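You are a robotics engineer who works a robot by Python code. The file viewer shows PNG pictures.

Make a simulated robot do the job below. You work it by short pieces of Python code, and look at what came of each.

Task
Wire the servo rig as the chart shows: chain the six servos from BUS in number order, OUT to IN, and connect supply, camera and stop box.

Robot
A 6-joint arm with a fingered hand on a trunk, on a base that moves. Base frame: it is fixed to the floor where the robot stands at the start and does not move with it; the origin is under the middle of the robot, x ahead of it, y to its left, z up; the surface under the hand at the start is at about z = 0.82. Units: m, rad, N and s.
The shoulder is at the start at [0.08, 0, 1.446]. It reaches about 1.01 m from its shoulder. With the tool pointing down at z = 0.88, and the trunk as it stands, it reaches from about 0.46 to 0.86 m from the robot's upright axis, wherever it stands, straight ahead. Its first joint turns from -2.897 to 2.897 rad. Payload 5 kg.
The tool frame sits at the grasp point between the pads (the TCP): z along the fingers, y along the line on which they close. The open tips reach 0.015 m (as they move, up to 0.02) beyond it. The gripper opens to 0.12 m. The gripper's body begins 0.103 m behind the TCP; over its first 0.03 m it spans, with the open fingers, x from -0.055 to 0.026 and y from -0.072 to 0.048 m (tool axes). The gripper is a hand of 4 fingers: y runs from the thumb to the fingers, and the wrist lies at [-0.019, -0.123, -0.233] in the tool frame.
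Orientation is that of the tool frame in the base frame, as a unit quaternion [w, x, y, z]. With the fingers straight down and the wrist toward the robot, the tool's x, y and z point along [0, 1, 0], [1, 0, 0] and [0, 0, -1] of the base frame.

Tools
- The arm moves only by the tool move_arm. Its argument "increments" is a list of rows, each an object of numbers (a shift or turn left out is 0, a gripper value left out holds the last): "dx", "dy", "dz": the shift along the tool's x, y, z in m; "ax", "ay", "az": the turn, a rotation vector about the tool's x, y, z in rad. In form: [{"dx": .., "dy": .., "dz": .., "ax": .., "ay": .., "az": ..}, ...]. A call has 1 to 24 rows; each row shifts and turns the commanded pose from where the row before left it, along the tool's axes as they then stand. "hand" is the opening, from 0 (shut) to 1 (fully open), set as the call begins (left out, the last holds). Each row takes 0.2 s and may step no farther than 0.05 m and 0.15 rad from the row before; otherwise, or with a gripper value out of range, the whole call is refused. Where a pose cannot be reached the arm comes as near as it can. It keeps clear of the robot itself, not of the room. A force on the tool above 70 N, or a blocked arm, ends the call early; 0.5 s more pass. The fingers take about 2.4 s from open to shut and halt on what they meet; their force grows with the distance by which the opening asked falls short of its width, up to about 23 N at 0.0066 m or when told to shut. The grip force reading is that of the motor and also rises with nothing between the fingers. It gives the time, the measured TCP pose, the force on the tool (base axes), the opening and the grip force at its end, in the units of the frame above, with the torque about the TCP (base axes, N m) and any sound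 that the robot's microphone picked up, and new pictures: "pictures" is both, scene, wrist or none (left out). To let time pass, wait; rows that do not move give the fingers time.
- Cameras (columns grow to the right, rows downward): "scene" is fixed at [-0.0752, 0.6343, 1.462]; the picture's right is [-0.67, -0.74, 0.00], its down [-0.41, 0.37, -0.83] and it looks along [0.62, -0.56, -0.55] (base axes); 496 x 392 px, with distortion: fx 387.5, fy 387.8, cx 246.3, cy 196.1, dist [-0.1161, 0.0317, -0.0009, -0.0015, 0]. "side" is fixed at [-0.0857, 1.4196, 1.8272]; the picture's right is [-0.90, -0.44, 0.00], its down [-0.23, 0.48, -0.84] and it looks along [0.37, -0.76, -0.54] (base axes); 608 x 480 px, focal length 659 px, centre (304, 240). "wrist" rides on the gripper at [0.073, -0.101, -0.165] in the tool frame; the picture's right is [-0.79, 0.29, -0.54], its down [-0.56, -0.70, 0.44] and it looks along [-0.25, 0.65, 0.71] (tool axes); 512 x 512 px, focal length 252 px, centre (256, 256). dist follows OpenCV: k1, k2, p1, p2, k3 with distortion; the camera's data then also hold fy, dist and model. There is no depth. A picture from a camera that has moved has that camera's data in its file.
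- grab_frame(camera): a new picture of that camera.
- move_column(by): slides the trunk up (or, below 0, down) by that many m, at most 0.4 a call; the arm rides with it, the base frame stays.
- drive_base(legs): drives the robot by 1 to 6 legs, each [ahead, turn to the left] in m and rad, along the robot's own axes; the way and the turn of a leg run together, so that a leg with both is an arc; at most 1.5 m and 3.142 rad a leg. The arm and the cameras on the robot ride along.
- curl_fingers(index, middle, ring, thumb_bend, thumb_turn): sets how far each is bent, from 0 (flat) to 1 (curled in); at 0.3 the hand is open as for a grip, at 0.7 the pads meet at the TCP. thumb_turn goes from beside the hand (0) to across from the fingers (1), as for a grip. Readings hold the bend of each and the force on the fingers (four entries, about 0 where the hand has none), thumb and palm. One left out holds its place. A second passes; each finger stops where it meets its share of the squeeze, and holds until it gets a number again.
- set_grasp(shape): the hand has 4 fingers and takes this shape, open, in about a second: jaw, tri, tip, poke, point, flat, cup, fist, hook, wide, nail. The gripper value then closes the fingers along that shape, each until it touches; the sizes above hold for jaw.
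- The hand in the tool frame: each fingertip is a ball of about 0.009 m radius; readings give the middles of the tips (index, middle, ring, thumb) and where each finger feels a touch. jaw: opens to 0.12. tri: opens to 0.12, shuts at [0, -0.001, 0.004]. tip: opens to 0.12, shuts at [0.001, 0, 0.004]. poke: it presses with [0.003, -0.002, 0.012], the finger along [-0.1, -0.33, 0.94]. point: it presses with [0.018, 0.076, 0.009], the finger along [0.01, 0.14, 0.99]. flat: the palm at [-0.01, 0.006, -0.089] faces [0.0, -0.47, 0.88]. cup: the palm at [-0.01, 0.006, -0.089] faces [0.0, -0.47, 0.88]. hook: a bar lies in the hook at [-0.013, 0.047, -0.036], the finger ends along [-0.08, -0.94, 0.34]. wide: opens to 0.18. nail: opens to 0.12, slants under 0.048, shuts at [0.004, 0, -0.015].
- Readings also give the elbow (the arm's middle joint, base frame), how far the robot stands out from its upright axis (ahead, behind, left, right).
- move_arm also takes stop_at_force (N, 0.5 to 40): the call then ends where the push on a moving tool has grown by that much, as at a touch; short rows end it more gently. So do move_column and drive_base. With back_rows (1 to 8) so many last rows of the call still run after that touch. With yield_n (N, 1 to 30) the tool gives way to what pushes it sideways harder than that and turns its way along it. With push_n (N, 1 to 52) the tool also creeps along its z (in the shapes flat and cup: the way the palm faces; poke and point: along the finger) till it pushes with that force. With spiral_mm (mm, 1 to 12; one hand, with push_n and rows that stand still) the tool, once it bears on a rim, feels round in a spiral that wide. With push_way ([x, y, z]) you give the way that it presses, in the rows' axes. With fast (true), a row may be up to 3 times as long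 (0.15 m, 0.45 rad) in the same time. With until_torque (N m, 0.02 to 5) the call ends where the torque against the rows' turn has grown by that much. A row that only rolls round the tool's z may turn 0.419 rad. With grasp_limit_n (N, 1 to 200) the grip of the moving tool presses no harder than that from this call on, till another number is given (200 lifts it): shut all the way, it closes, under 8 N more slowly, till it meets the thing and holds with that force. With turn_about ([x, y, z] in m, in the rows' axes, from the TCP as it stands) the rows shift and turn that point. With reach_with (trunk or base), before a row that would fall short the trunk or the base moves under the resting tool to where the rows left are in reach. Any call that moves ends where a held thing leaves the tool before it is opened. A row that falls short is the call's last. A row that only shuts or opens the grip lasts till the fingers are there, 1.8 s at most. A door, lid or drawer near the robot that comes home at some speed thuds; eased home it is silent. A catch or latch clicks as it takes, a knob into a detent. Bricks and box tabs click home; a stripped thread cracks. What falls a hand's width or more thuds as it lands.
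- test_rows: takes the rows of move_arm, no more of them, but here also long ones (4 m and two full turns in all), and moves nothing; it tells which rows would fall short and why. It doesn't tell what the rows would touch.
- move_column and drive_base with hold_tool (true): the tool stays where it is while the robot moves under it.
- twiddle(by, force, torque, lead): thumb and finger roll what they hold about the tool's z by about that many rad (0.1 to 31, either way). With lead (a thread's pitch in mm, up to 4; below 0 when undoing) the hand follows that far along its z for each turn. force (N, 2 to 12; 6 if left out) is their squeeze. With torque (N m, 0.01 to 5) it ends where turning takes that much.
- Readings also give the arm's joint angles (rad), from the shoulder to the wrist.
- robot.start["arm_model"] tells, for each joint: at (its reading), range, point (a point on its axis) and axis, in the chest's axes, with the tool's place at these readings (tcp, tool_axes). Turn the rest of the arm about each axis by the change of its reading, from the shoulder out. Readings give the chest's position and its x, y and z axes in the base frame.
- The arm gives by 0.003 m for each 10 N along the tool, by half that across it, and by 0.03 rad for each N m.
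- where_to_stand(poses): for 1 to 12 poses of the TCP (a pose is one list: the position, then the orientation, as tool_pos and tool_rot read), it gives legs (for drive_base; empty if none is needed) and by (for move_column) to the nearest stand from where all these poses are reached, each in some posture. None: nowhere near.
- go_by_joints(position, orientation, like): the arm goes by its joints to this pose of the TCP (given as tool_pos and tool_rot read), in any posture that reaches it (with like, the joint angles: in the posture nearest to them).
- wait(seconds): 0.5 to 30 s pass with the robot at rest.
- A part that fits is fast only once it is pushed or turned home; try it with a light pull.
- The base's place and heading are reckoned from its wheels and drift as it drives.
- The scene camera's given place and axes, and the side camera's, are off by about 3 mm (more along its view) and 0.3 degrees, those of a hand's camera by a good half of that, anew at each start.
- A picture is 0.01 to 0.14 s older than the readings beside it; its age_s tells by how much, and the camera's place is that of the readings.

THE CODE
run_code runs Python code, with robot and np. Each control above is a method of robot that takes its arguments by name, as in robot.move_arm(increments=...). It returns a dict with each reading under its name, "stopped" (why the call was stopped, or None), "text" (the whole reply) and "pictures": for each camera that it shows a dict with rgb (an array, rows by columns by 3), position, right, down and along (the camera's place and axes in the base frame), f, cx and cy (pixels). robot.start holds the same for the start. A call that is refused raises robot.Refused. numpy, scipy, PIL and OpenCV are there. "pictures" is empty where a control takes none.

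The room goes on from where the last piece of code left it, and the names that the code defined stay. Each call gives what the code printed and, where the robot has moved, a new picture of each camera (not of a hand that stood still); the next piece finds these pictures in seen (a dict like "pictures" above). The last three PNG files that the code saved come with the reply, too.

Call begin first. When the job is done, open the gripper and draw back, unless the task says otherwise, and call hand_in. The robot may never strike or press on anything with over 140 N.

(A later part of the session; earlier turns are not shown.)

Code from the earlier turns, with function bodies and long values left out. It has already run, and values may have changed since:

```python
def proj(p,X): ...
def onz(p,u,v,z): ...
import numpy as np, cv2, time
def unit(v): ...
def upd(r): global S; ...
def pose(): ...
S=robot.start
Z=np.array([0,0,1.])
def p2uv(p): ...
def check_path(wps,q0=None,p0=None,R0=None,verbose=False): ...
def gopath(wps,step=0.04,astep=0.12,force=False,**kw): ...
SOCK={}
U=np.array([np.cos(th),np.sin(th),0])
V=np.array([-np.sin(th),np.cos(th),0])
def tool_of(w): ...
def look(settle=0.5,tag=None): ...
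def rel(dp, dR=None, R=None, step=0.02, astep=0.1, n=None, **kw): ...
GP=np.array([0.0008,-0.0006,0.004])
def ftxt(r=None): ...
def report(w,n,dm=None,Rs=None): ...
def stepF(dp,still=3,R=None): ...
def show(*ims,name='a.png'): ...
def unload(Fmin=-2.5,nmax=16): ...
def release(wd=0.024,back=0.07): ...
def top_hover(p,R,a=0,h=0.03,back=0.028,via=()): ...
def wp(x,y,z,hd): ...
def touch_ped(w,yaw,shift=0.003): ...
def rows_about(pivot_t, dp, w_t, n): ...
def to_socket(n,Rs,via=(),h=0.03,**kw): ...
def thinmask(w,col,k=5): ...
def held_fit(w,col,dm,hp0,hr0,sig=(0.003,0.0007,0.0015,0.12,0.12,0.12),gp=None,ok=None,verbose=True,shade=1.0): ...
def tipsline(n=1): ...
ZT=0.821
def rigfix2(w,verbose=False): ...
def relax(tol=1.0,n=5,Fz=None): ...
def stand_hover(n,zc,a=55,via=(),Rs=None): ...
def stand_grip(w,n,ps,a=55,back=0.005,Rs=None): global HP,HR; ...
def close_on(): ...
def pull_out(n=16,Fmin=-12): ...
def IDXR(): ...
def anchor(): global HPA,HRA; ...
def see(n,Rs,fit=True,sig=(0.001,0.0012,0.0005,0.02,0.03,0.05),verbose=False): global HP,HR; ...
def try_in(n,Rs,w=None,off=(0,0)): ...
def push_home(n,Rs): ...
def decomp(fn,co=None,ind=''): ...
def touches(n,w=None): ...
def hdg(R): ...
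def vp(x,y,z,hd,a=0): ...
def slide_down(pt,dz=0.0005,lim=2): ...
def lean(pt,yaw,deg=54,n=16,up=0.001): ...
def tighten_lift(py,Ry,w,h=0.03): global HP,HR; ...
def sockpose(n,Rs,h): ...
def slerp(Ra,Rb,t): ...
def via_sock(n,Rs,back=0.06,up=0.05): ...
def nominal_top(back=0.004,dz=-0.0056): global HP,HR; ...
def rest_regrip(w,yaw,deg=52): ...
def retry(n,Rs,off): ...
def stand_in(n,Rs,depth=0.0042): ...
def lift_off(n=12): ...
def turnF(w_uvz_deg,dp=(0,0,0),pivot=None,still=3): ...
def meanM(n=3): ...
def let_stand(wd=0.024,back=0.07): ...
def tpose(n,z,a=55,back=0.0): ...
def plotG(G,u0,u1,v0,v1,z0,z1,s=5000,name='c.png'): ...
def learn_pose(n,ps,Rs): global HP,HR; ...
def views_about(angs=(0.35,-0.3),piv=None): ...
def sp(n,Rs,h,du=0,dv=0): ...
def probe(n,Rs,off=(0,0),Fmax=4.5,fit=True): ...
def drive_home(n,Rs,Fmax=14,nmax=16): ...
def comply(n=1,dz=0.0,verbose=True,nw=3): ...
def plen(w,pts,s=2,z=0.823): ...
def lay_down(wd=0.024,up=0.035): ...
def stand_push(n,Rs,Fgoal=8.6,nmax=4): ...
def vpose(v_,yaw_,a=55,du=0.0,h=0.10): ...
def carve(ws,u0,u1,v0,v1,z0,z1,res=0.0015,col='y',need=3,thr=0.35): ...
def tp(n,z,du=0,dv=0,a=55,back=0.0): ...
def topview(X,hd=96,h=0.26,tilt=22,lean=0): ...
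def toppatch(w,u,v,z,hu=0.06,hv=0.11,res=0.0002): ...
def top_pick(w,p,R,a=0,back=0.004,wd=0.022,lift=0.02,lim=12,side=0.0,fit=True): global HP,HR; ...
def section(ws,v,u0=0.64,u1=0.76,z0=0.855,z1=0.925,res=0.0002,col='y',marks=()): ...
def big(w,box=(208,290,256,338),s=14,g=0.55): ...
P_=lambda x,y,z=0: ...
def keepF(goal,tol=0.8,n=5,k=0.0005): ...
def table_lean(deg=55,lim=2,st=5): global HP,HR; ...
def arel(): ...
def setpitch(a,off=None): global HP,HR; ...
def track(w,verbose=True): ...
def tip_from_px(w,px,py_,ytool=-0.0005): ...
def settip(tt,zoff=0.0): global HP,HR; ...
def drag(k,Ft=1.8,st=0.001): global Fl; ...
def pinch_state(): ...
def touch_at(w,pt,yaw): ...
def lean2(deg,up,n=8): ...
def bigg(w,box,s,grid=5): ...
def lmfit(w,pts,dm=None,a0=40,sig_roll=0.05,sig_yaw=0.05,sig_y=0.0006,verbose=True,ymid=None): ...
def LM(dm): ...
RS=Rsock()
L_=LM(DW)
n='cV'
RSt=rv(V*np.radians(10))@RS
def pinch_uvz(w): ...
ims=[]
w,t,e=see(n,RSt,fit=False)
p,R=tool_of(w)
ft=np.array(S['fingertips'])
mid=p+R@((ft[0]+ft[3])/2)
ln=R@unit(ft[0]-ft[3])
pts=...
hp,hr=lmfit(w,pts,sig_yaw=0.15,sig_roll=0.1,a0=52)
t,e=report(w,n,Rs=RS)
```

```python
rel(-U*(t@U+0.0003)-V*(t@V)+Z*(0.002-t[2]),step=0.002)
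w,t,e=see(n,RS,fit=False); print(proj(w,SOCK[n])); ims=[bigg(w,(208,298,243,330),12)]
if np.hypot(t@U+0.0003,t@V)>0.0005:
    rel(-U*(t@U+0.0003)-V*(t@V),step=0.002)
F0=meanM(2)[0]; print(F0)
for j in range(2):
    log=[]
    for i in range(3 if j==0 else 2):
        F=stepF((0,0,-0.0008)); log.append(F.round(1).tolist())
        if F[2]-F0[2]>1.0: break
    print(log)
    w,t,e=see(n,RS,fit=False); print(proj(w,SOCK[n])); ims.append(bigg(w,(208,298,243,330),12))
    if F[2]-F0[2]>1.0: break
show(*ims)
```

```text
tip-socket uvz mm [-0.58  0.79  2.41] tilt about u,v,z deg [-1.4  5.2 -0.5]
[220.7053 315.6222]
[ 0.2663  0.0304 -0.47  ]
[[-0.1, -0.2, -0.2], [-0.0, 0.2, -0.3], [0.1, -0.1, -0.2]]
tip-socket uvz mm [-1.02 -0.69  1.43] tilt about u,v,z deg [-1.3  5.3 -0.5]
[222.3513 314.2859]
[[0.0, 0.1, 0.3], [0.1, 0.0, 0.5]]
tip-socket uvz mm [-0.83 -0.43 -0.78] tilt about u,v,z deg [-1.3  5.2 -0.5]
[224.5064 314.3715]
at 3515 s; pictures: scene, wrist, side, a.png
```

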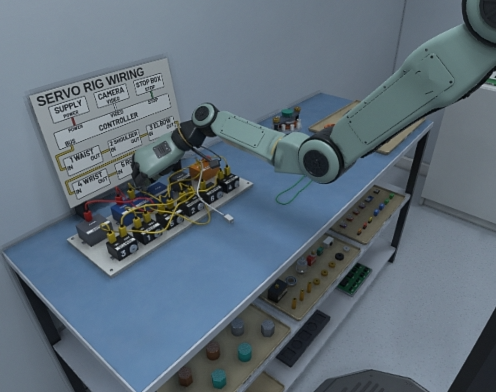

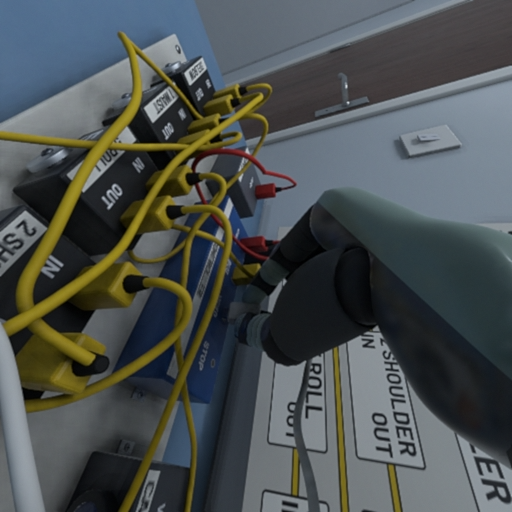

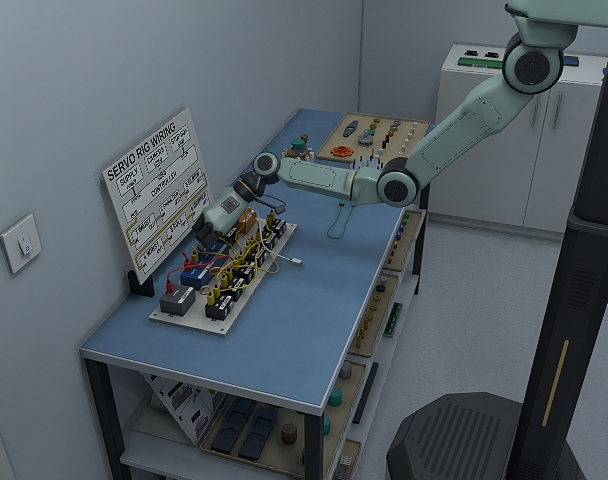

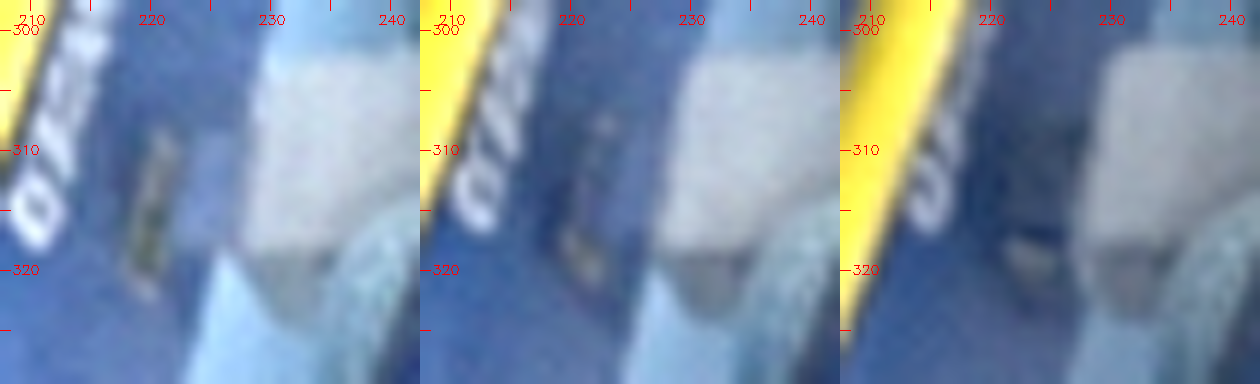

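```python
def slotpic(w,box=(212,300,237,327),s=26,hw=(0.0015,0.0045),nn=None):
    nn=n if nn is None else nn
    im=bigg(w,box,s); im2=im.copy()
    c=[SOCK[nn]+U*a*hw[0]+V*b*hw[1] for a,b in ((1,1),(1,-1),(-1,-1),(-1,1))]
    q=(proj(w,np.array(c))-np.array(box[:2])+0.5)*s
    cv2.polylines(im2,[q.astype(np.int32)],True,(255,0,0),1)
    return np.hstack([im,im2])
show(slotpic(w))
o=proj(w,SOCK[n])
for nm,d in (('u',U),('v',V),('z',Z)): print(nm,(proj(w,SOCK[n]+d*0.001)-o).round(2))
```

```text
u [0.48 0.58]
v [ 0.26 -1.06]
z [ 1.06 -0.04]
at 3515 s; pictures: a.png
```

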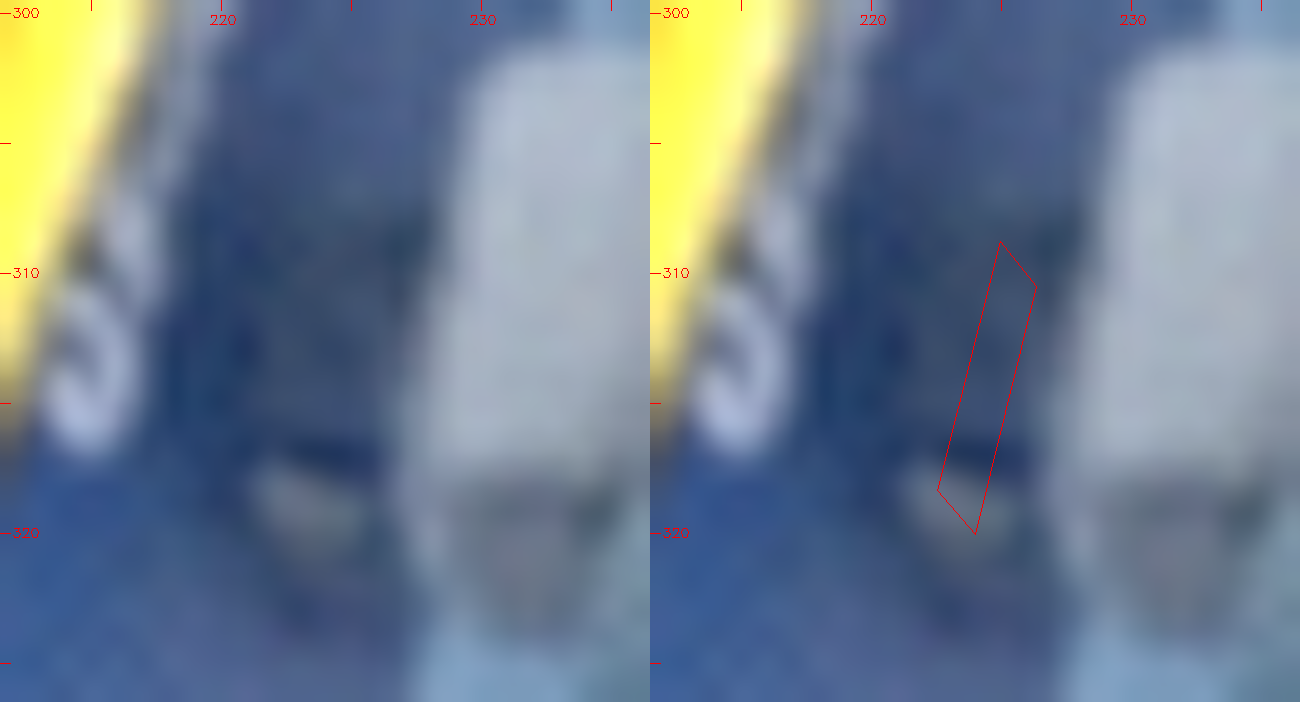

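```python
stepF((0,0,0.0015),still=1)
stepF(U*0.0033,still=2)
w,t,e=see(n,RS,fit=False); ims=[slotpic(w,s=13)]
F0=meanM(2)[0]; print(F0)
log=[]
for i in range(4):
    F=stepF((0,0,-0.0008)); log.append(F.round(1).tolist())
    if F[2]-F0[2]>1.2: break
print(log)
w,t,e=see(n,RS,fit=False); ims.append(slotpic(w,s=13)); pinch_uvz(w)
show(*ims)
```

```text
Traceback (most recent call last):
  File "code399", line 1, in <module>
    stepF((0,0,0.0015),still=1)
    ~~~~~^^^^^^^^^^^^^^^^^^^^^^
  File "code45", line 6, in stepF
    return p2uv(np.array(r['mean force']))
                         ~^^^^^^^^^^^^^^
KeyError: 'mean force'
at 3520 s; pictures: scene, wrist, side
```

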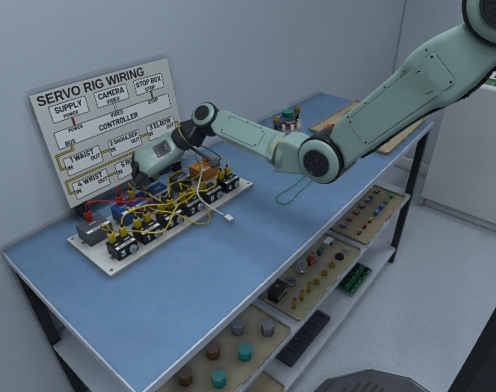

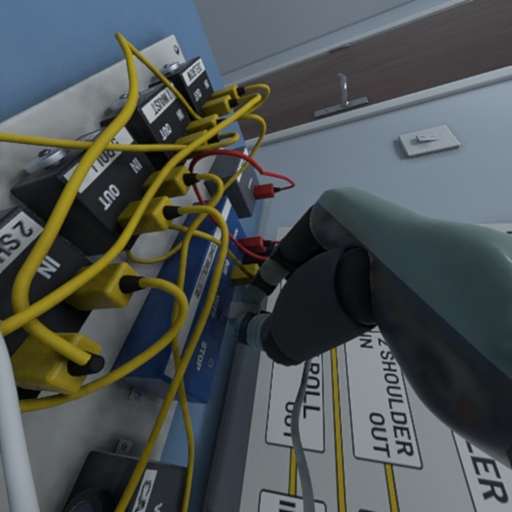

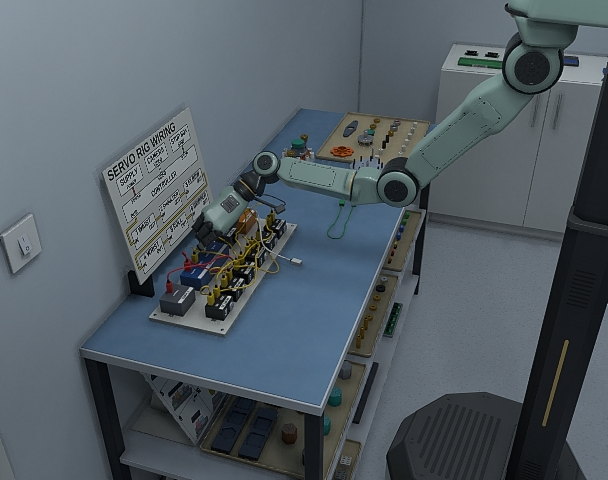

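```python
stepF(U*0.0033)
w,t,e=see(n,RS,fit=False); ims=[slotpic(w,s=13)]
F0=meanM(2)[0]; print(F0)
log=[]
for i in range(4):
    F=stepF((0,0,-0.0008)); log.append(F.round(1).tolist())
    if F[2]-F0[2]>1.2: break
print(log)
w,t,e=see(n,RS,fit=False); ims.append(slotpic(w,s=13)); pinch_uvz(w)
show(*ims)
```

```text
tip-socket uvz mm [ 2.64 -0.56  0.5 ] tilt about u,v,z deg [-1.3  5.4 -0.6]
[-0.2973  0.2309  0.135 ]
[[-0.0, 0.1, 0.2], [0.3, 0.2, 0.0], [0.2, 0.1, 0.1], [0.1, 0.5, 1.3]]
tip-socket uvz mm [ 1.89 -0.49 -2.13] tilt about u,v,z deg [-1.4  5.2 -0.5]
pinch [-1.3  0.4 24. ] line [-0.03   0.999 -0.019]
at 3533 s; pictures: scene, wrist, side, a.png
```

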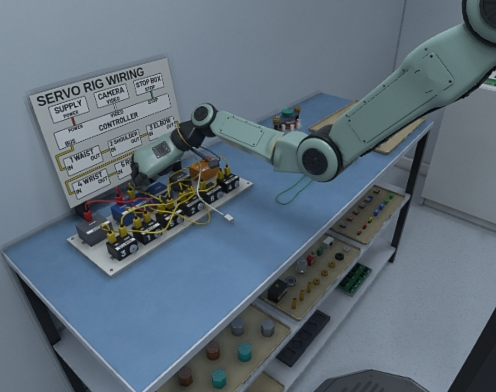

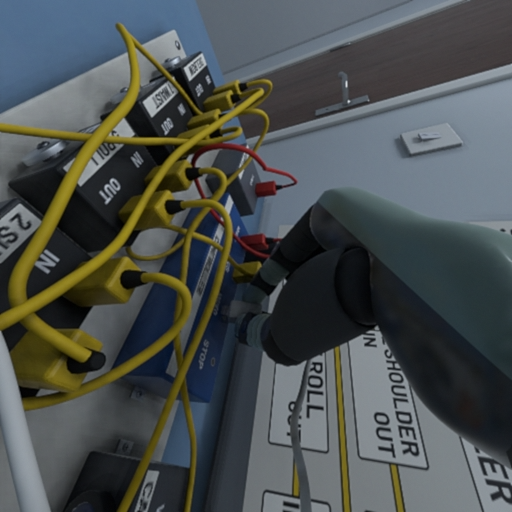

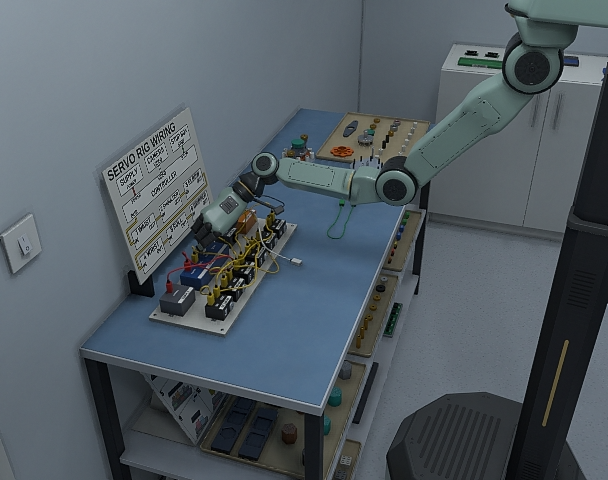

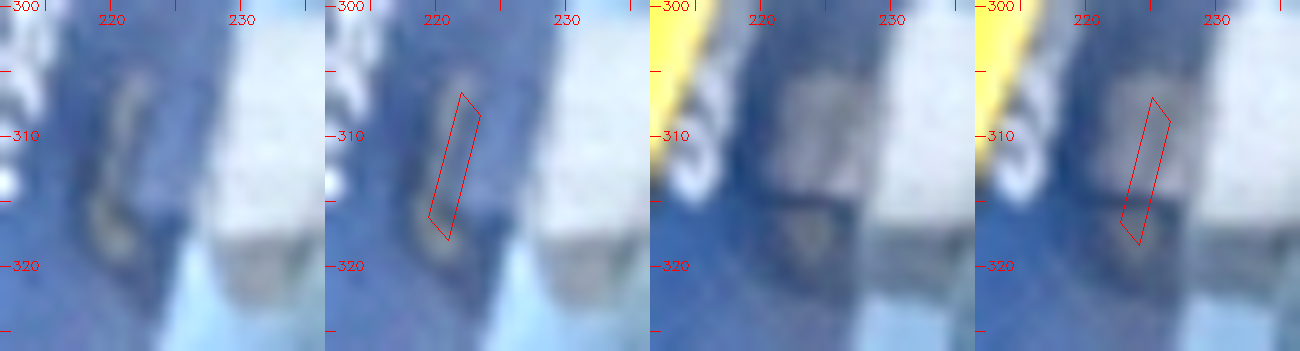

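```python
stepF((0,0,0.0025),still=2)
stepF(U*0.0062+V*0.0004,still=2)
w,t,e=see(n,RS,fit=False); ims=[slotpic(w,s=13)]
F0=np.array([0,0.2,0.1])
log=[]
for i in range(5):
    F=stepF((0,0,-0.0008)); log.append(F.round(1).tolist())
    if F[2]-F0[2]>1.8: break
print(log)
w,t,e=see(n,RS,fit=False); ims.append(slotpic(w,s=13)); pinch_uvz(w)
show(*ims)
```

```text
tip-socket uvz mm [ 9.42 -0.43 -0.19] tilt about u,v,z deg [-1.4  5.2 -0.5]
[[0.1, 0.0, 0.1], [0.3, -0.0, 0.2], [0.3, 0.0, 0.2], [0.4, 0.0, 0.8], [0.3, -0.1, 0.5]]
tip-socket uvz mm [ 8.56  0.33 -3.1 ] tilt about u,v,z deg [-1.4  5.3 -0.6]
pinch [ 4.9  1.  23.1] line [ 0.006  1.    -0.025]
at 3546 s; pictures: scene, wrist, side, a.png
```

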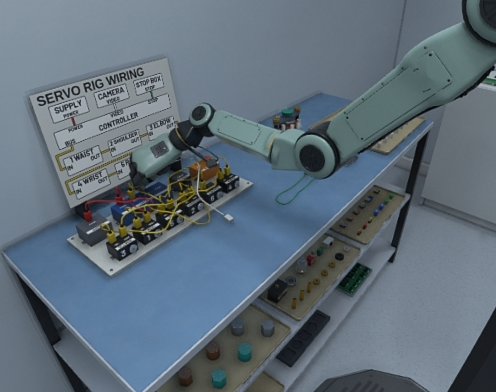

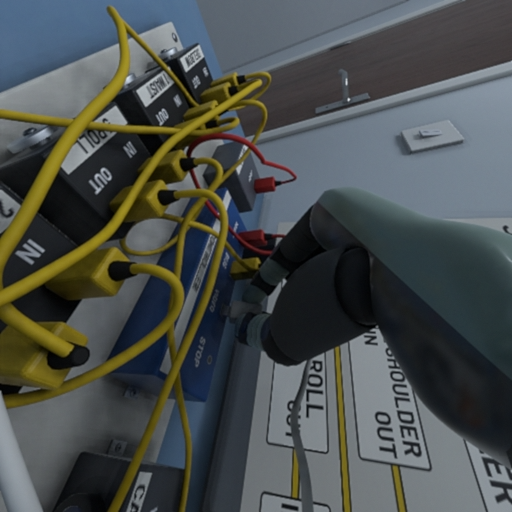

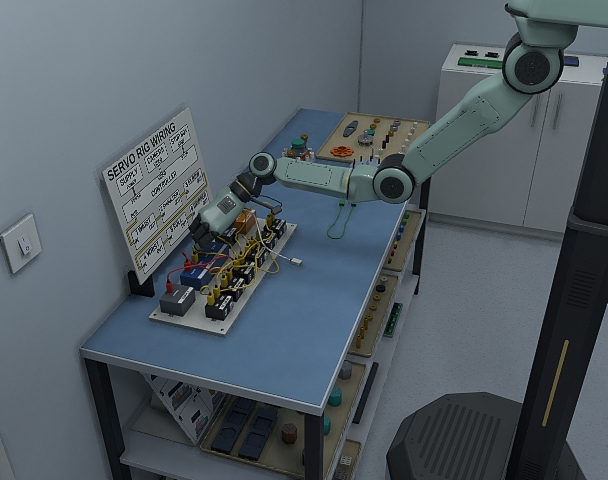

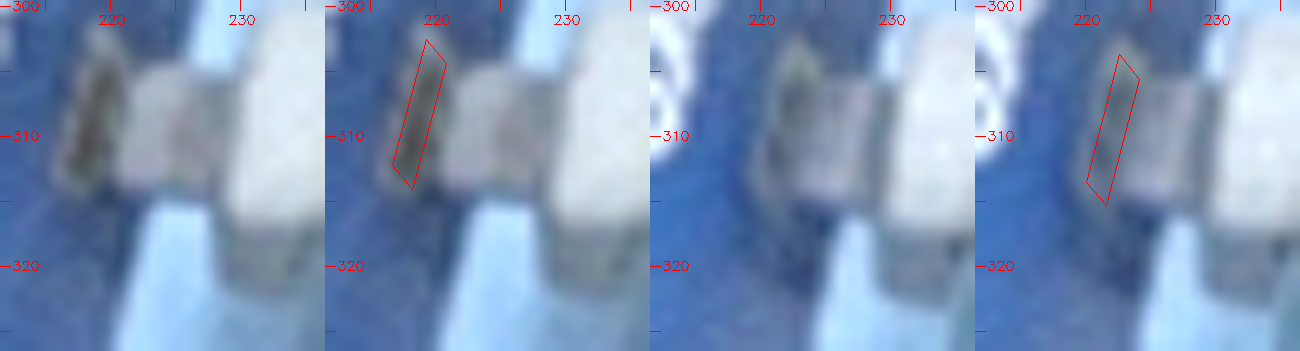

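```python
ims=[]
log=[]
for i in range(3):
    F=stepF((0,0,-0.0008)); log.append(F.round(1).tolist())
    if F[2]>1.8: break
print(log)
w,t,e=see(n,RS,fit=False); ims.append(slotpic(w,s=13)); pinch_uvz(w)
log=[]
for i in range(3):
    F=stepF(-U*0.001+Z*np.clip((F[2]-2.0)*0.0004,-0.0006,0.0004)); log.append(F.round(1).tolist())
print(log)
w,t,e=see(n,RS,fit=False); ims.append(slotpic(w,s=13)); pinch_uvz(w)
show(*ims)
```

```text
[[0.3, 0.1, 1.3], [0.6, 0.0, 1.5], [0.9, 0.6, 2.7]]
tip-socket uvz mm [ 7.95 -0.27 -5.18] tilt about u,v,z deg [-1.4  5.3 -0.6]
pinch [ 4.5  0.7 20.9] line [-0.007  1.    -0.012]
[[0.8, 1.3, 2.2], [0.8, 0.2, 1.7], [1.1, -0.0, 0.9]]
tip-socket uvz mm [ 6.03  0.35 -5.66] tilt about u,v,z deg [-1.4  5.3 -0.6]
pinch [ 2.5  1.3 20.4] line [-0.006  1.    -0.013]
at 3560 s; pictures: scene, wrist, side, a.png
```

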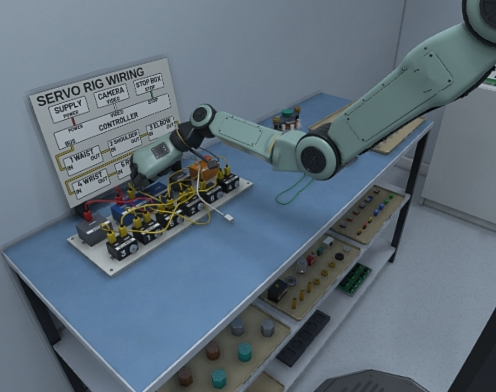

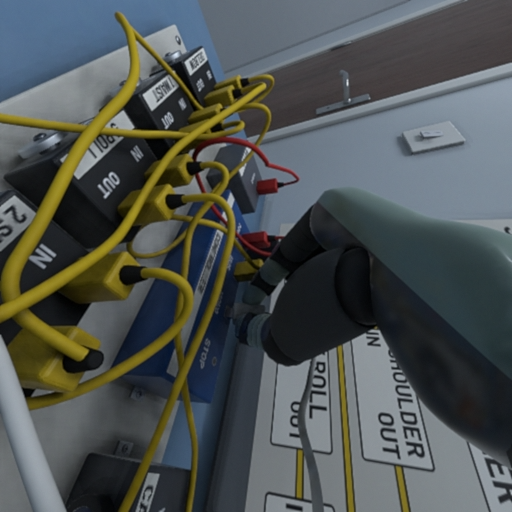

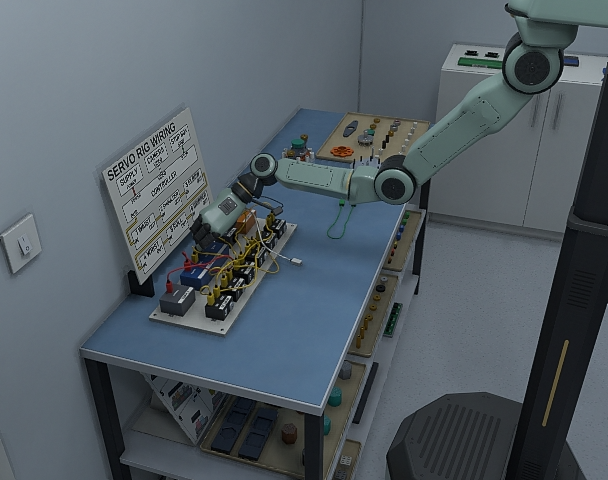

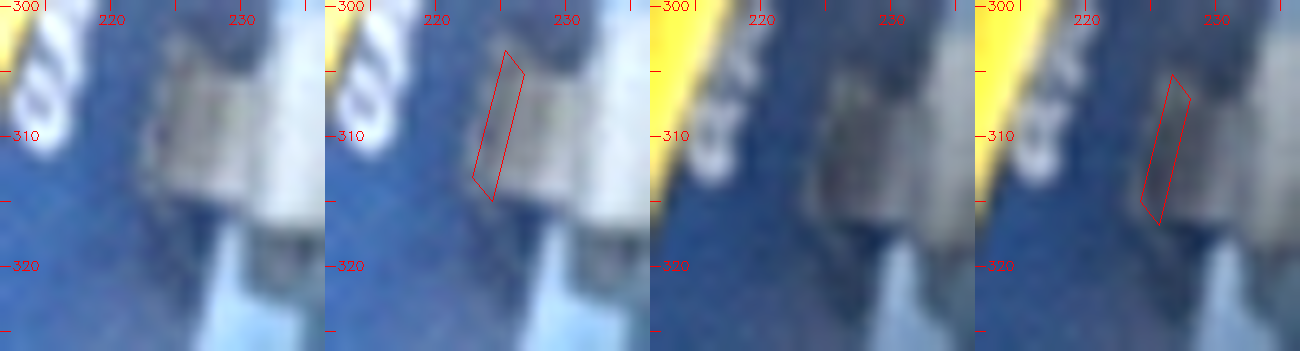

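```python
ftxt()
show(bigg(w,(210,280,285,340),14))
```

```text
t 3559.1 pos [0.7932, 0.2343, 0.8944] F [0.66, -0.15, 1.17] M [0.0, 0.03, 0.0] w 0.0097 gf 13.9 ff [12.3, 0.1, 0.0, 0.0, 12.2, 0.1] tips [0.0023, 0.0137, 0.0044] [-0.0018, -0.0121, 0.003] touch [[0.0009, 0.0067, 0.0036], None, None, [-0.0011, -0.0093, 0.003]] stop None []
at 3560 s; pictures: a.png
```

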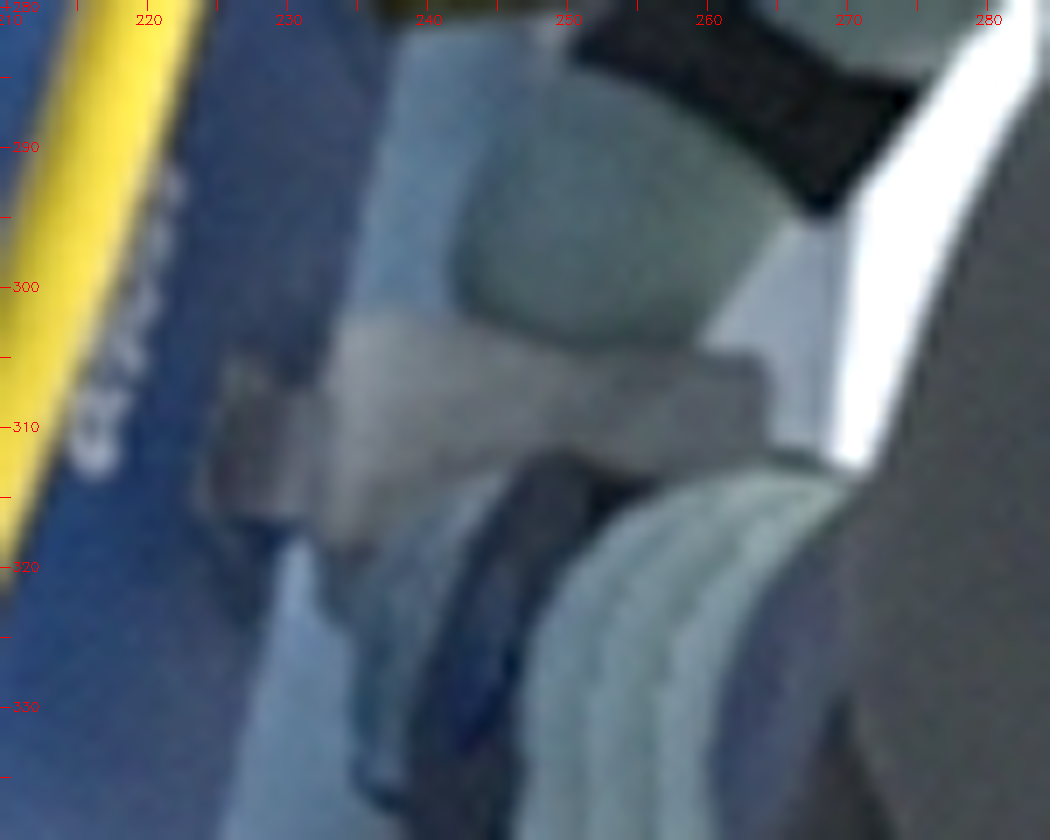

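```python
p,R=tool_of(w); piv=R.T@(SOCK[n]-Z*0.0005-p)
ims=[]
for j in range(2):
    log=[]
    for i in range(3):
        F=turnF([0,-2.0,0],Z*np.clip((F[2]-1.5)*0.0004,-0.0005,0.0004),pivot=piv); log.append(F.round(1).tolist())
        if np.linalg.norm(F)>5: break
    print(log)
    w,t,e=see(n,RS,fit=False); pinch_uvz(w); ims.append(bigg(w,(210,285,275,335),10))
ftxt()
show(*ims)
```

```text
[[0.7, -0.6, 1.6], [0.0, -0.1, 1.3], [0.2, 0.4, 1.6]]
no rigfix
tip-socket uvz mm [ 5.73 -0.05 -5.09] tilt about u,v,z deg [-1.2 -0.8 -0.7]
pinch [-0.5  0.9 20.4] line [-0.005  1.    -0.011]
[[0.5, -0.3, 0.6], [0.5, -0.4, 0.9], [0.5, 0.3, 1.6]]
no rigfix
tip-socket uvz mm [ 5.68 -0.31 -4.54] tilt about u,v,z deg [-1.  -6.8 -1. ]
pinch [-3.2  0.5 20.2] line [-0.     1.    -0.007]
t 3573.2 pos [0.7868, 0.2329, 0.8929] F [0.55, 0.55, 1.51] M [0.03, 0.01, 0.0] w 0.0097 gf 13.8 ff [12.3, 0.1, 0.1, 0.0, 12.2, 0.0] tips [0.0023, 0.0137, 0.0044] [-0.0018, -0.0121, 0.003] touch [[0.0011, 0.0077, 0.0039], None, None, [-0.001, -0.0089, 0.003]] stop None []
at 3574 s; pictures: scene, wrist, side, a.png
```

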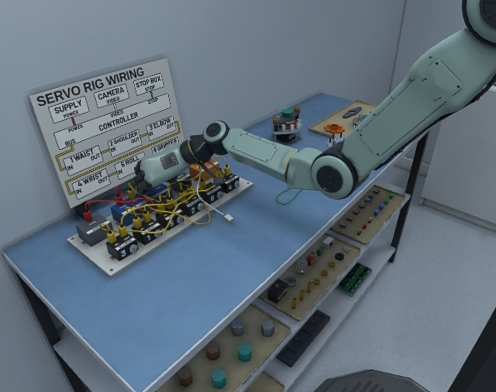

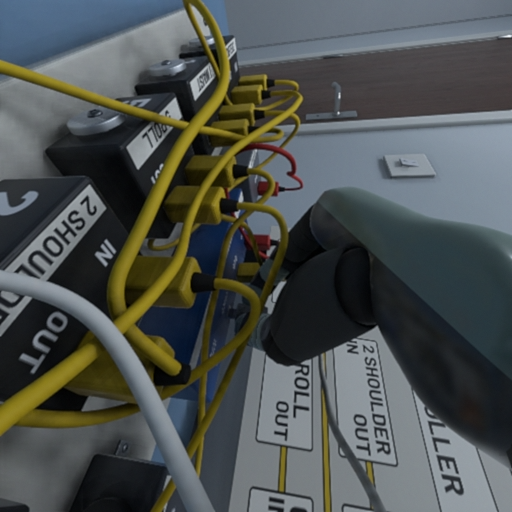

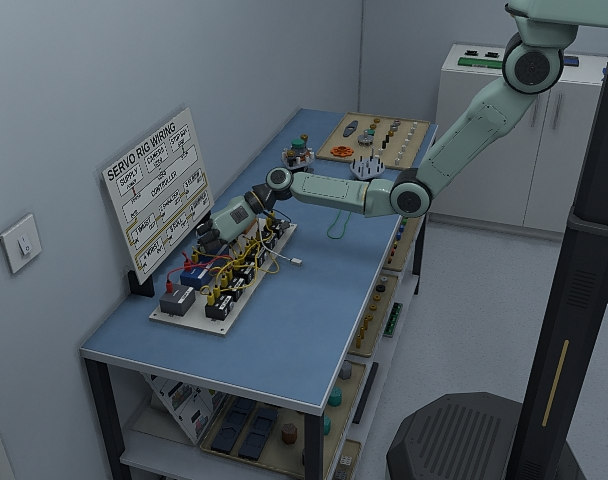

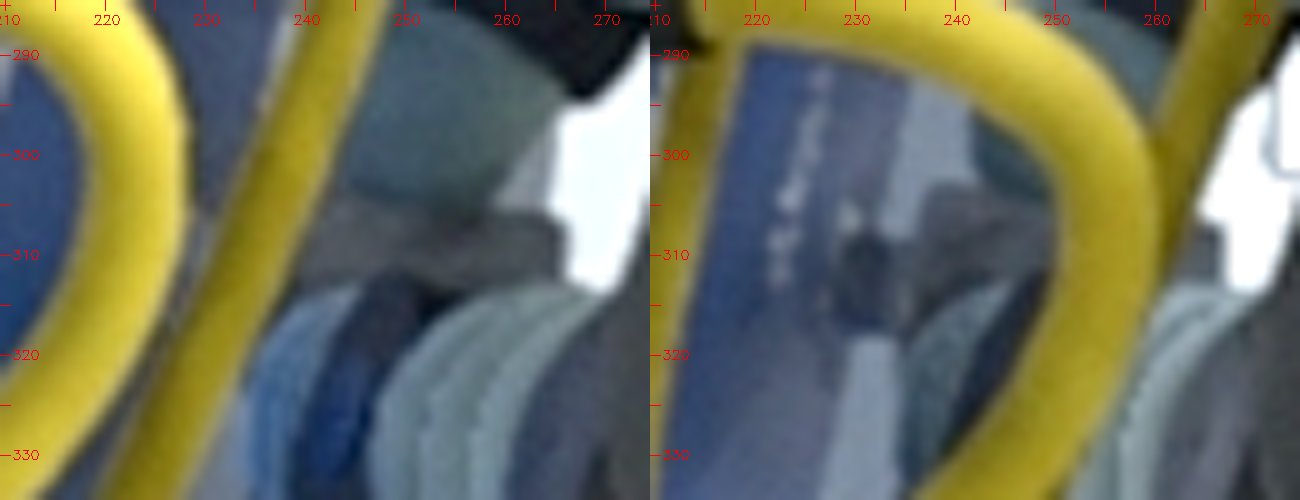

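```python
rel(Z*0.006,step=0.002)
p,R=pose()
upd(robot.move_arm(increments=rows_about(GP,Z*0.012,R.T@(V*np.radians(10)),5)))
rel(Z*0.05,step=0.01,stop_at_force=3); ftxt()
w,t,e=see(n,RS,fit=False)
show(bigg(w,(210,280,285,340),10),w['rgb'])
```

```text
t 3582.5 pos [0.7886, 0.2334, 0.9608] F [0.1, 0.9, -0.8] M [0.0, -0.01, 0.01] w 0.0097 gf 14.0 ff [12.3, 0.0, 0.0, 0.0, 12.0, 0.1] tips [0.0023, 0.0137, 0.0044] [-0.001, -0.0127, 0.0038] touch [[0.0018, 0.007, 0.0039], None, None, [-0.0004, -0.0087, 0.0027]] stop None []
tip-socket uvz mm [ 2.07 -0.72 61.04] tilt about u,v,z deg [-1.3  3.3 -0.8]
at 3584 s; pictures: scene, wrist, side, a.png
```

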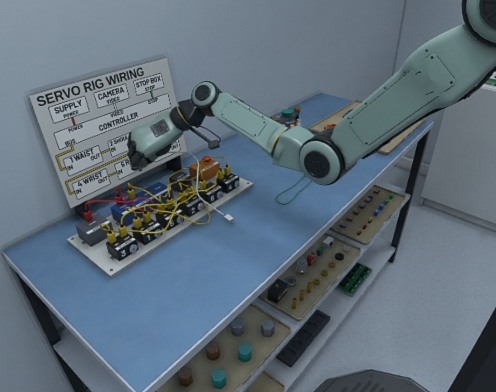

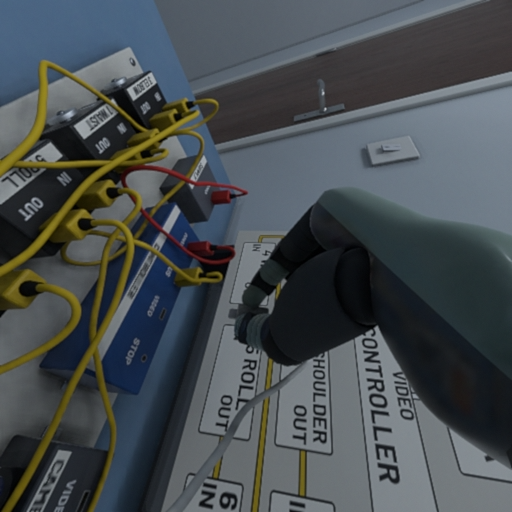

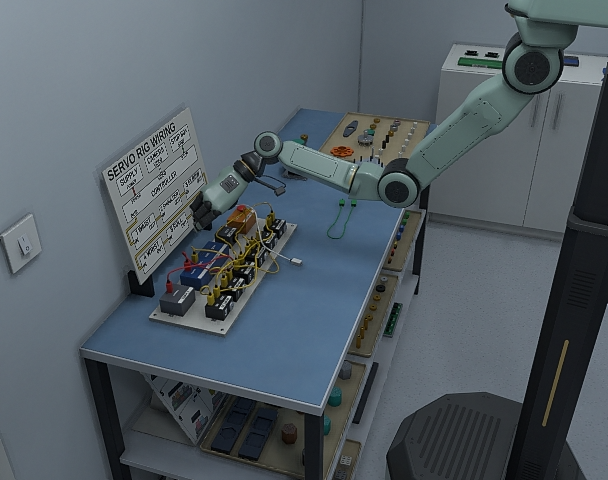

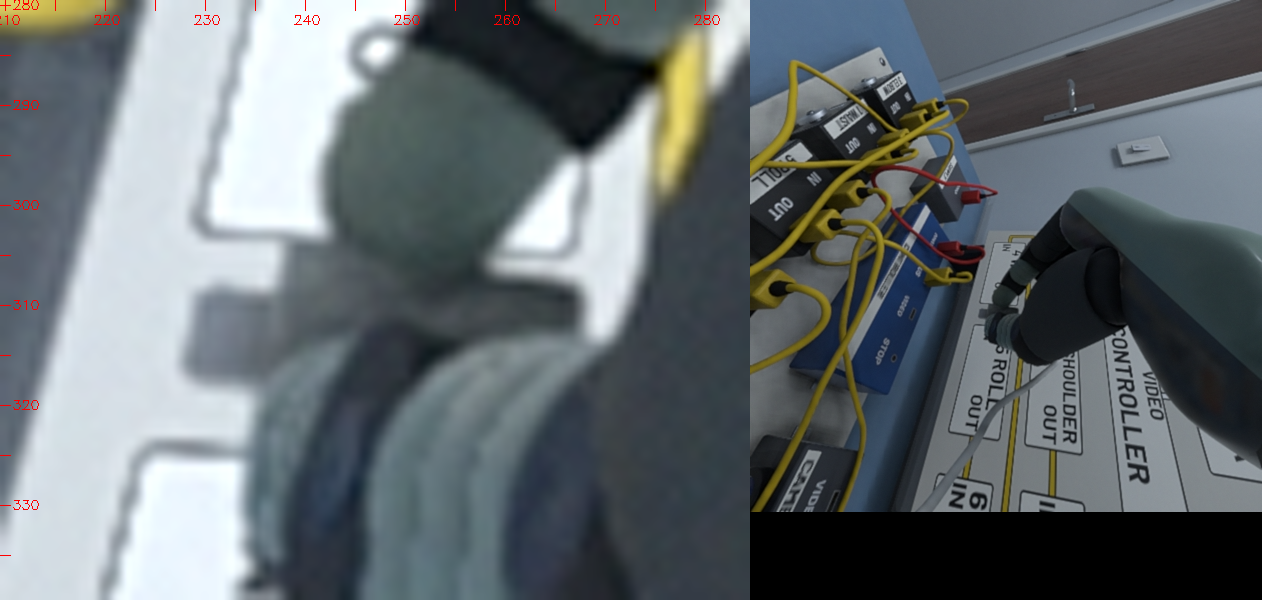

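```python
pts=[(L_['ff'],(237.7,303.3)),(L_['rf'],(268.0,308.0)),(L_['tf'],(229.7,308.5)),(L_['tn'],(227.5,316.5))]
hp,hr=lmfit(w,pts,sig_yaw=0.1,sig_roll=0.05,a0=35)
HP,HR=hp,hr; anchor()
p,R=pose()
a=(p-U*0.16-V*0.07+Z*0.015,R)
e=wp(0.575,-0.0,0.845,75)
m=((a[0]+e[0])/2+Z*0.01-U*0.02,slerp(a[1],e[1],0.5))
ck=check_path([a,m,e]); print(ck)
if ck[0]<0.002 and ck[2]>0.925 and ck[1]<0.7:
    gopath([a,m,e],step=0.03,astep=0.12,force=True)
ftxt()
w=look()
show(bigg(w,(210,280,285,340),10),w['rgb'])
```

```text
centre from tips-mid [ -0.4  -0.1 -10.5] a_rel 38.2 roll 0.0 yaw 4.4 res px [ 0.4  0.  -0.  -0.1  0.2 -0.3 -0.5  0.4]
(8.835593765341569e-08, np.float64(0.18652106683931935), np.float64(0.9854219795536494), array([ 0.3302, -0.0906,  0.    ,  1.8417,  0.5931, -1.0659,  0.1335]))
t 3594.3 pos [0.5754, -0.0025, 0.8576] F [0.4, 0.6, -0.2] M [0.01, 0.0, -0.02] w 0.0097 gf 14.3 ff [12.3, 0.0, 0.0, 0.0, 12.1, 0.0] tips [0.0023, 0.0137, 0.0044] [-0.0026, -0.0121, 0.0031] touch [[0.001, 0.0074, 0.0045], None, None, [-0.0012, -0.009, 0.0028]] stop None []
at 3595 s; pictures: scene, wrist, side, a.png
```

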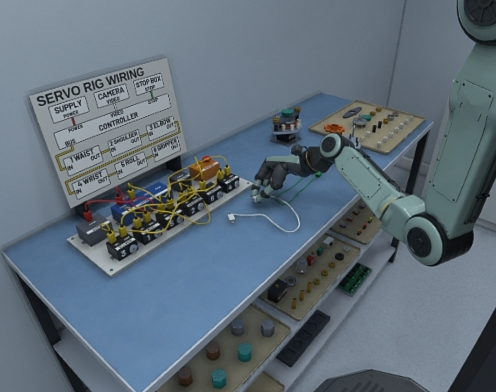

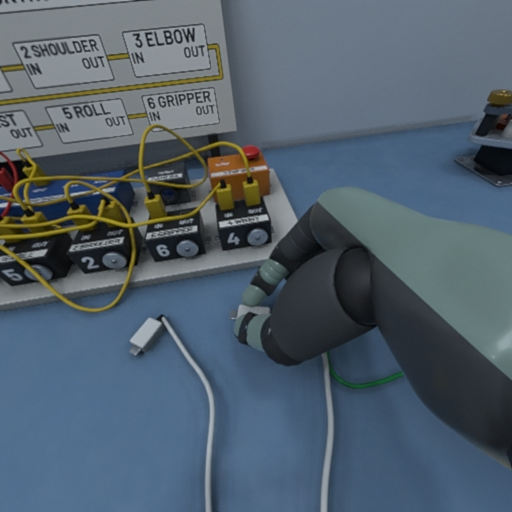

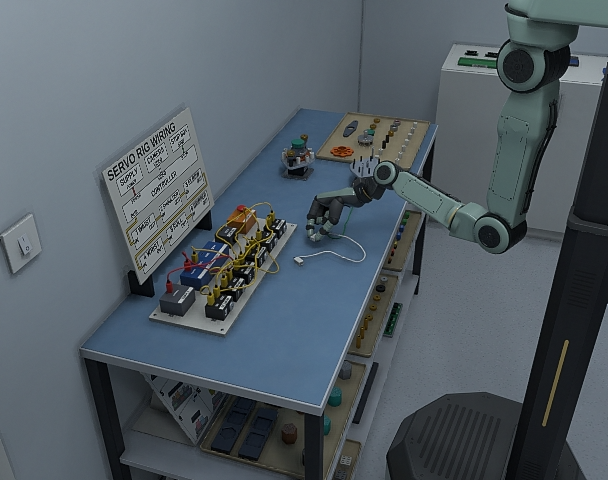

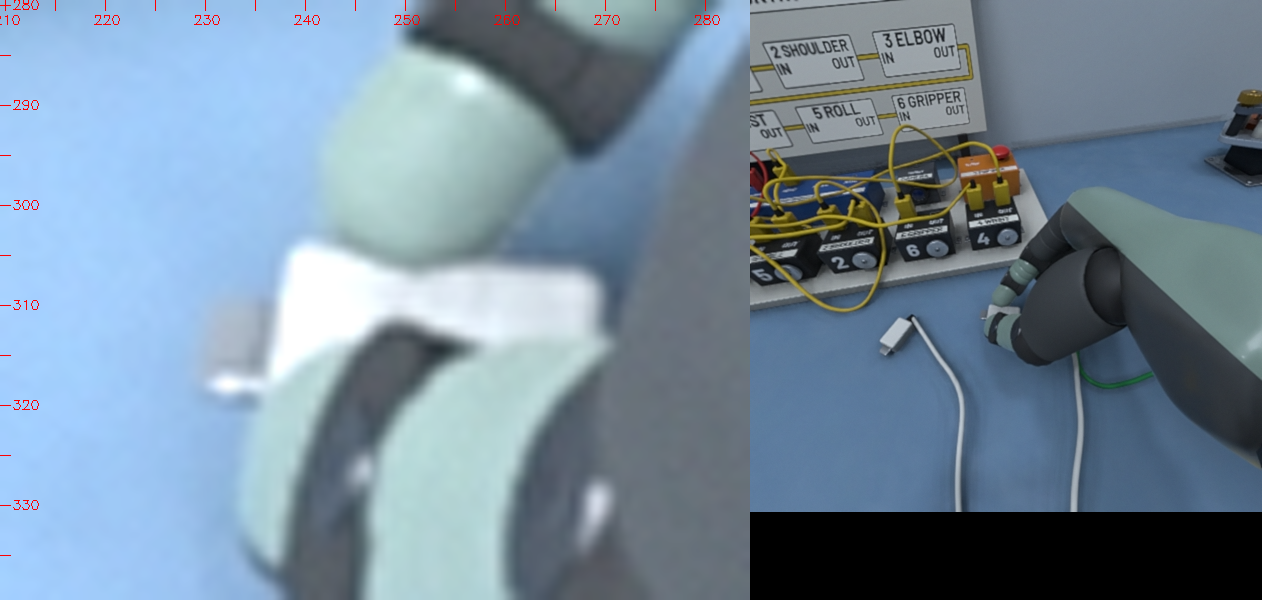

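```python
rel(-Z*0.012,step=0.004,stop_at_force=2)
log=[]
for i in range(12):
    F=stepF((0,0,-0.001)); p,R=pose(); hh=(p+R@GP)[2]-ZT
    log.append('%.1f/%.1f/%.4f'%(F[2],hh*1000,S['gripper_width']))
    if F[2]>5 or hh<0.0108: break
print(' '.join(log)); ftxt()
w=look()
show(bigg(w,(210,280,285,340),10),w['rgb'])
```

```text
0.1/20.4/0.0097 -0.1/20.1/0.0106 -0.2/18.0/0.0099 0.0/18.0/0.0099 -0.0/16.6/0.0099 -0.3/14.7/0.0100 0.2/14.7/0.0100 0.1/13.7/0.0100 0.2/12.9/0.0100 1.4/11.4/0.0104 2.8/11.1/0.0107 5.1/10.9/0.0108
t 3607.2 pos [0.573, -0.0022, 0.8345] F [-0.37, 0.26, 5.09] M [0.07, 0.06, 0.03] w 0.0108 gf 14.0 ff [13.3, 0.0, 0.0, 0.1, 17.4, 0.0] tips [0.0028, 0.0133, 0.0054] [0.0001, -0.0134, 0.0029] touch [[0.0018, 0.0068, 0.004], None, None, [-0.0011, -0.0101, 0.0047]] stop None []
at 3608 s; pictures: scene, wrist, side, a.png
```

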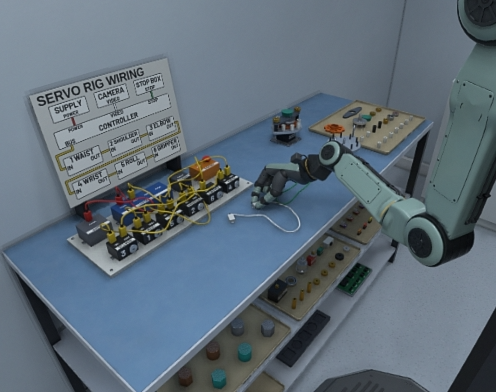

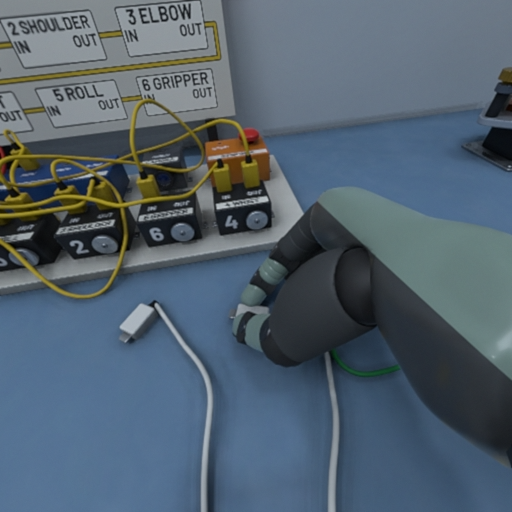

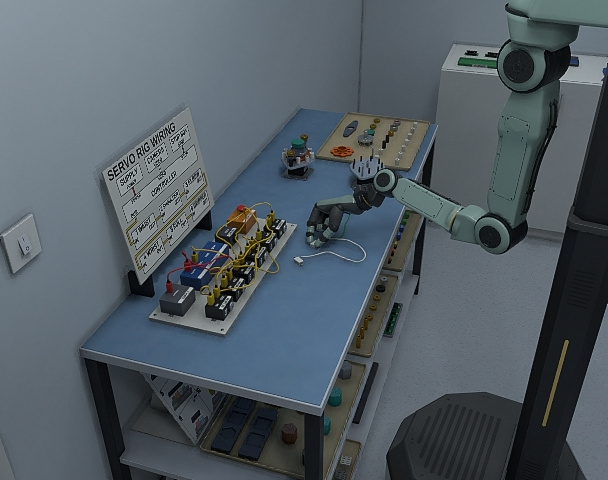

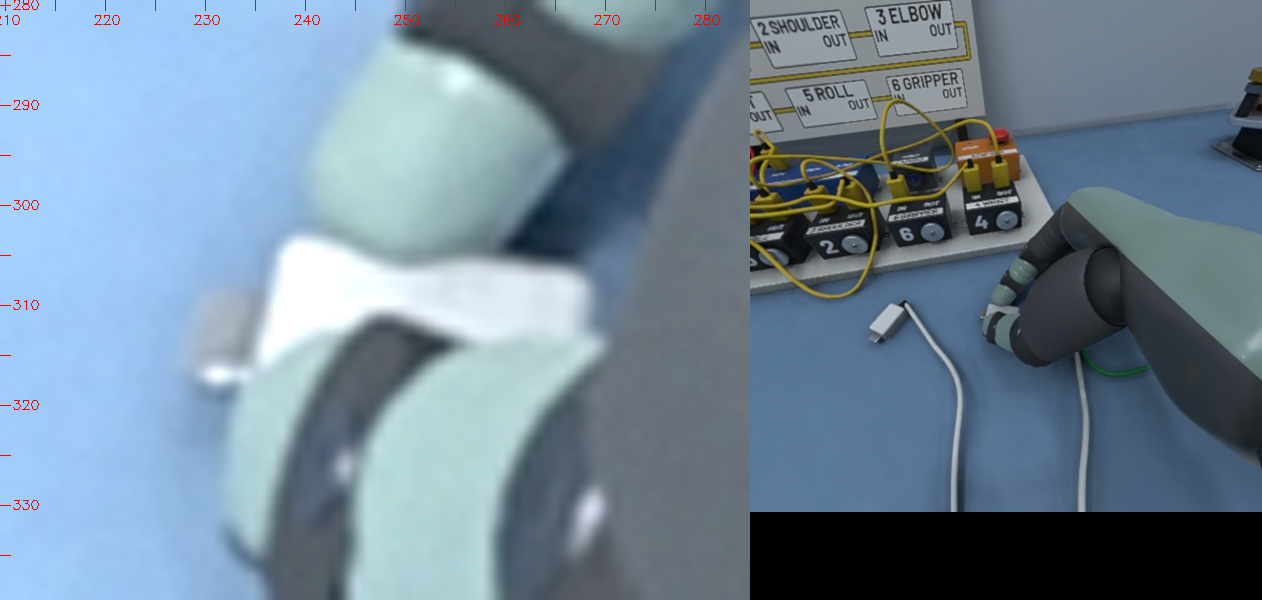

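```python
for i in range(4):
    F=stepF((0,0,0.0007))
    if F[2]<0.6: break
ftxt()
ims=[big(look(),(215,280,280,340),5)]
upd(robot.move_arm(increments=[{}]*5,hand=0,grasp_limit_n=2)); ftxt(); ims.append(big(look(),(215,280,280,340),5))
upd(robot.move_arm(increments=[{}]*5,hand=0,grasp_limit_n=8)); ftxt(); ims.append(big(look(),(215,280,280,340),5))
upd(robot.move_arm(increments=[{}]*5,hand=0,grasp_limit_n=14)); ftxt(); ims.append(big(look(),(215,280,280,340),5))
show(*ims)
```

```text
t 3611.3 pos [0.5734, -0.0013, 0.8366] F [0.02, 0.62, 1.63] M [0.01, 0.03, 0.0] w 0.0099 gf 13.9 ff [12.4, 0.0, 0.0, 0.0, 14.5, 0.0] tips [0.0028, 0.0133, 0.0054] [-0.0014, -0.0127, 0.0034] touch [[0.0018, 0.0065, 0.004], None, None, [-0.002, -0.0098, 0.0056]] stop None []
t 3613.3 pos [0.5735, -0.0015, 0.8366] F [0.29, 0.09, 1.71] M [-0.01, 0.03, 0.01] w 0.01 gf 1.7 ff [2.8, 0.0, 0.0, 0.0, 4.9, 0.0] tips [0.0013, 0.0146, 0.005] [-0.0012, -0.0142, 0.0029] touch [[0.0011, 0.0068, 0.0046], None, None, [-0.0035, -0.0123, 0.0075]] stop None []
t 3615.2 pos [0.5734, -0.0014, 0.8367] F [0.29, -0.18, 2.31] M [-0.01, 0.04, 0.04] w 0.008 gf 6.6 ff [4.2, 0.0, 0.0, 0.0, 6.1, 0.1] tips [0.0016, 0.0133, 0.0056] [-0.0011, -0.0127, 0.0035] touch [[0.0011, 0.0069, 0.0046], None, None, [-0.0029, -0.0109, 0.0064]] stop None []
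t 3616.9 pos [0.5731, -0.0012, 0.8366] F [-0.27, 0.6, 2.18] M [0.03, 0.01, -0.02] w 0.0084 gf 14.4 ff [12.4, 0.0, 0.1, 0.0, 15.0, 0.1] tips [0.0031, 0.0122, 0.005] [-0.0011, -0.0125, 0.0027] touch [[0.0016, 0.0065, 0.0051], None, None, [-0.0008, -0.01, 0.0048]] stop None []
at 3617 s; pictures: scene, wrist, side, a.png
```

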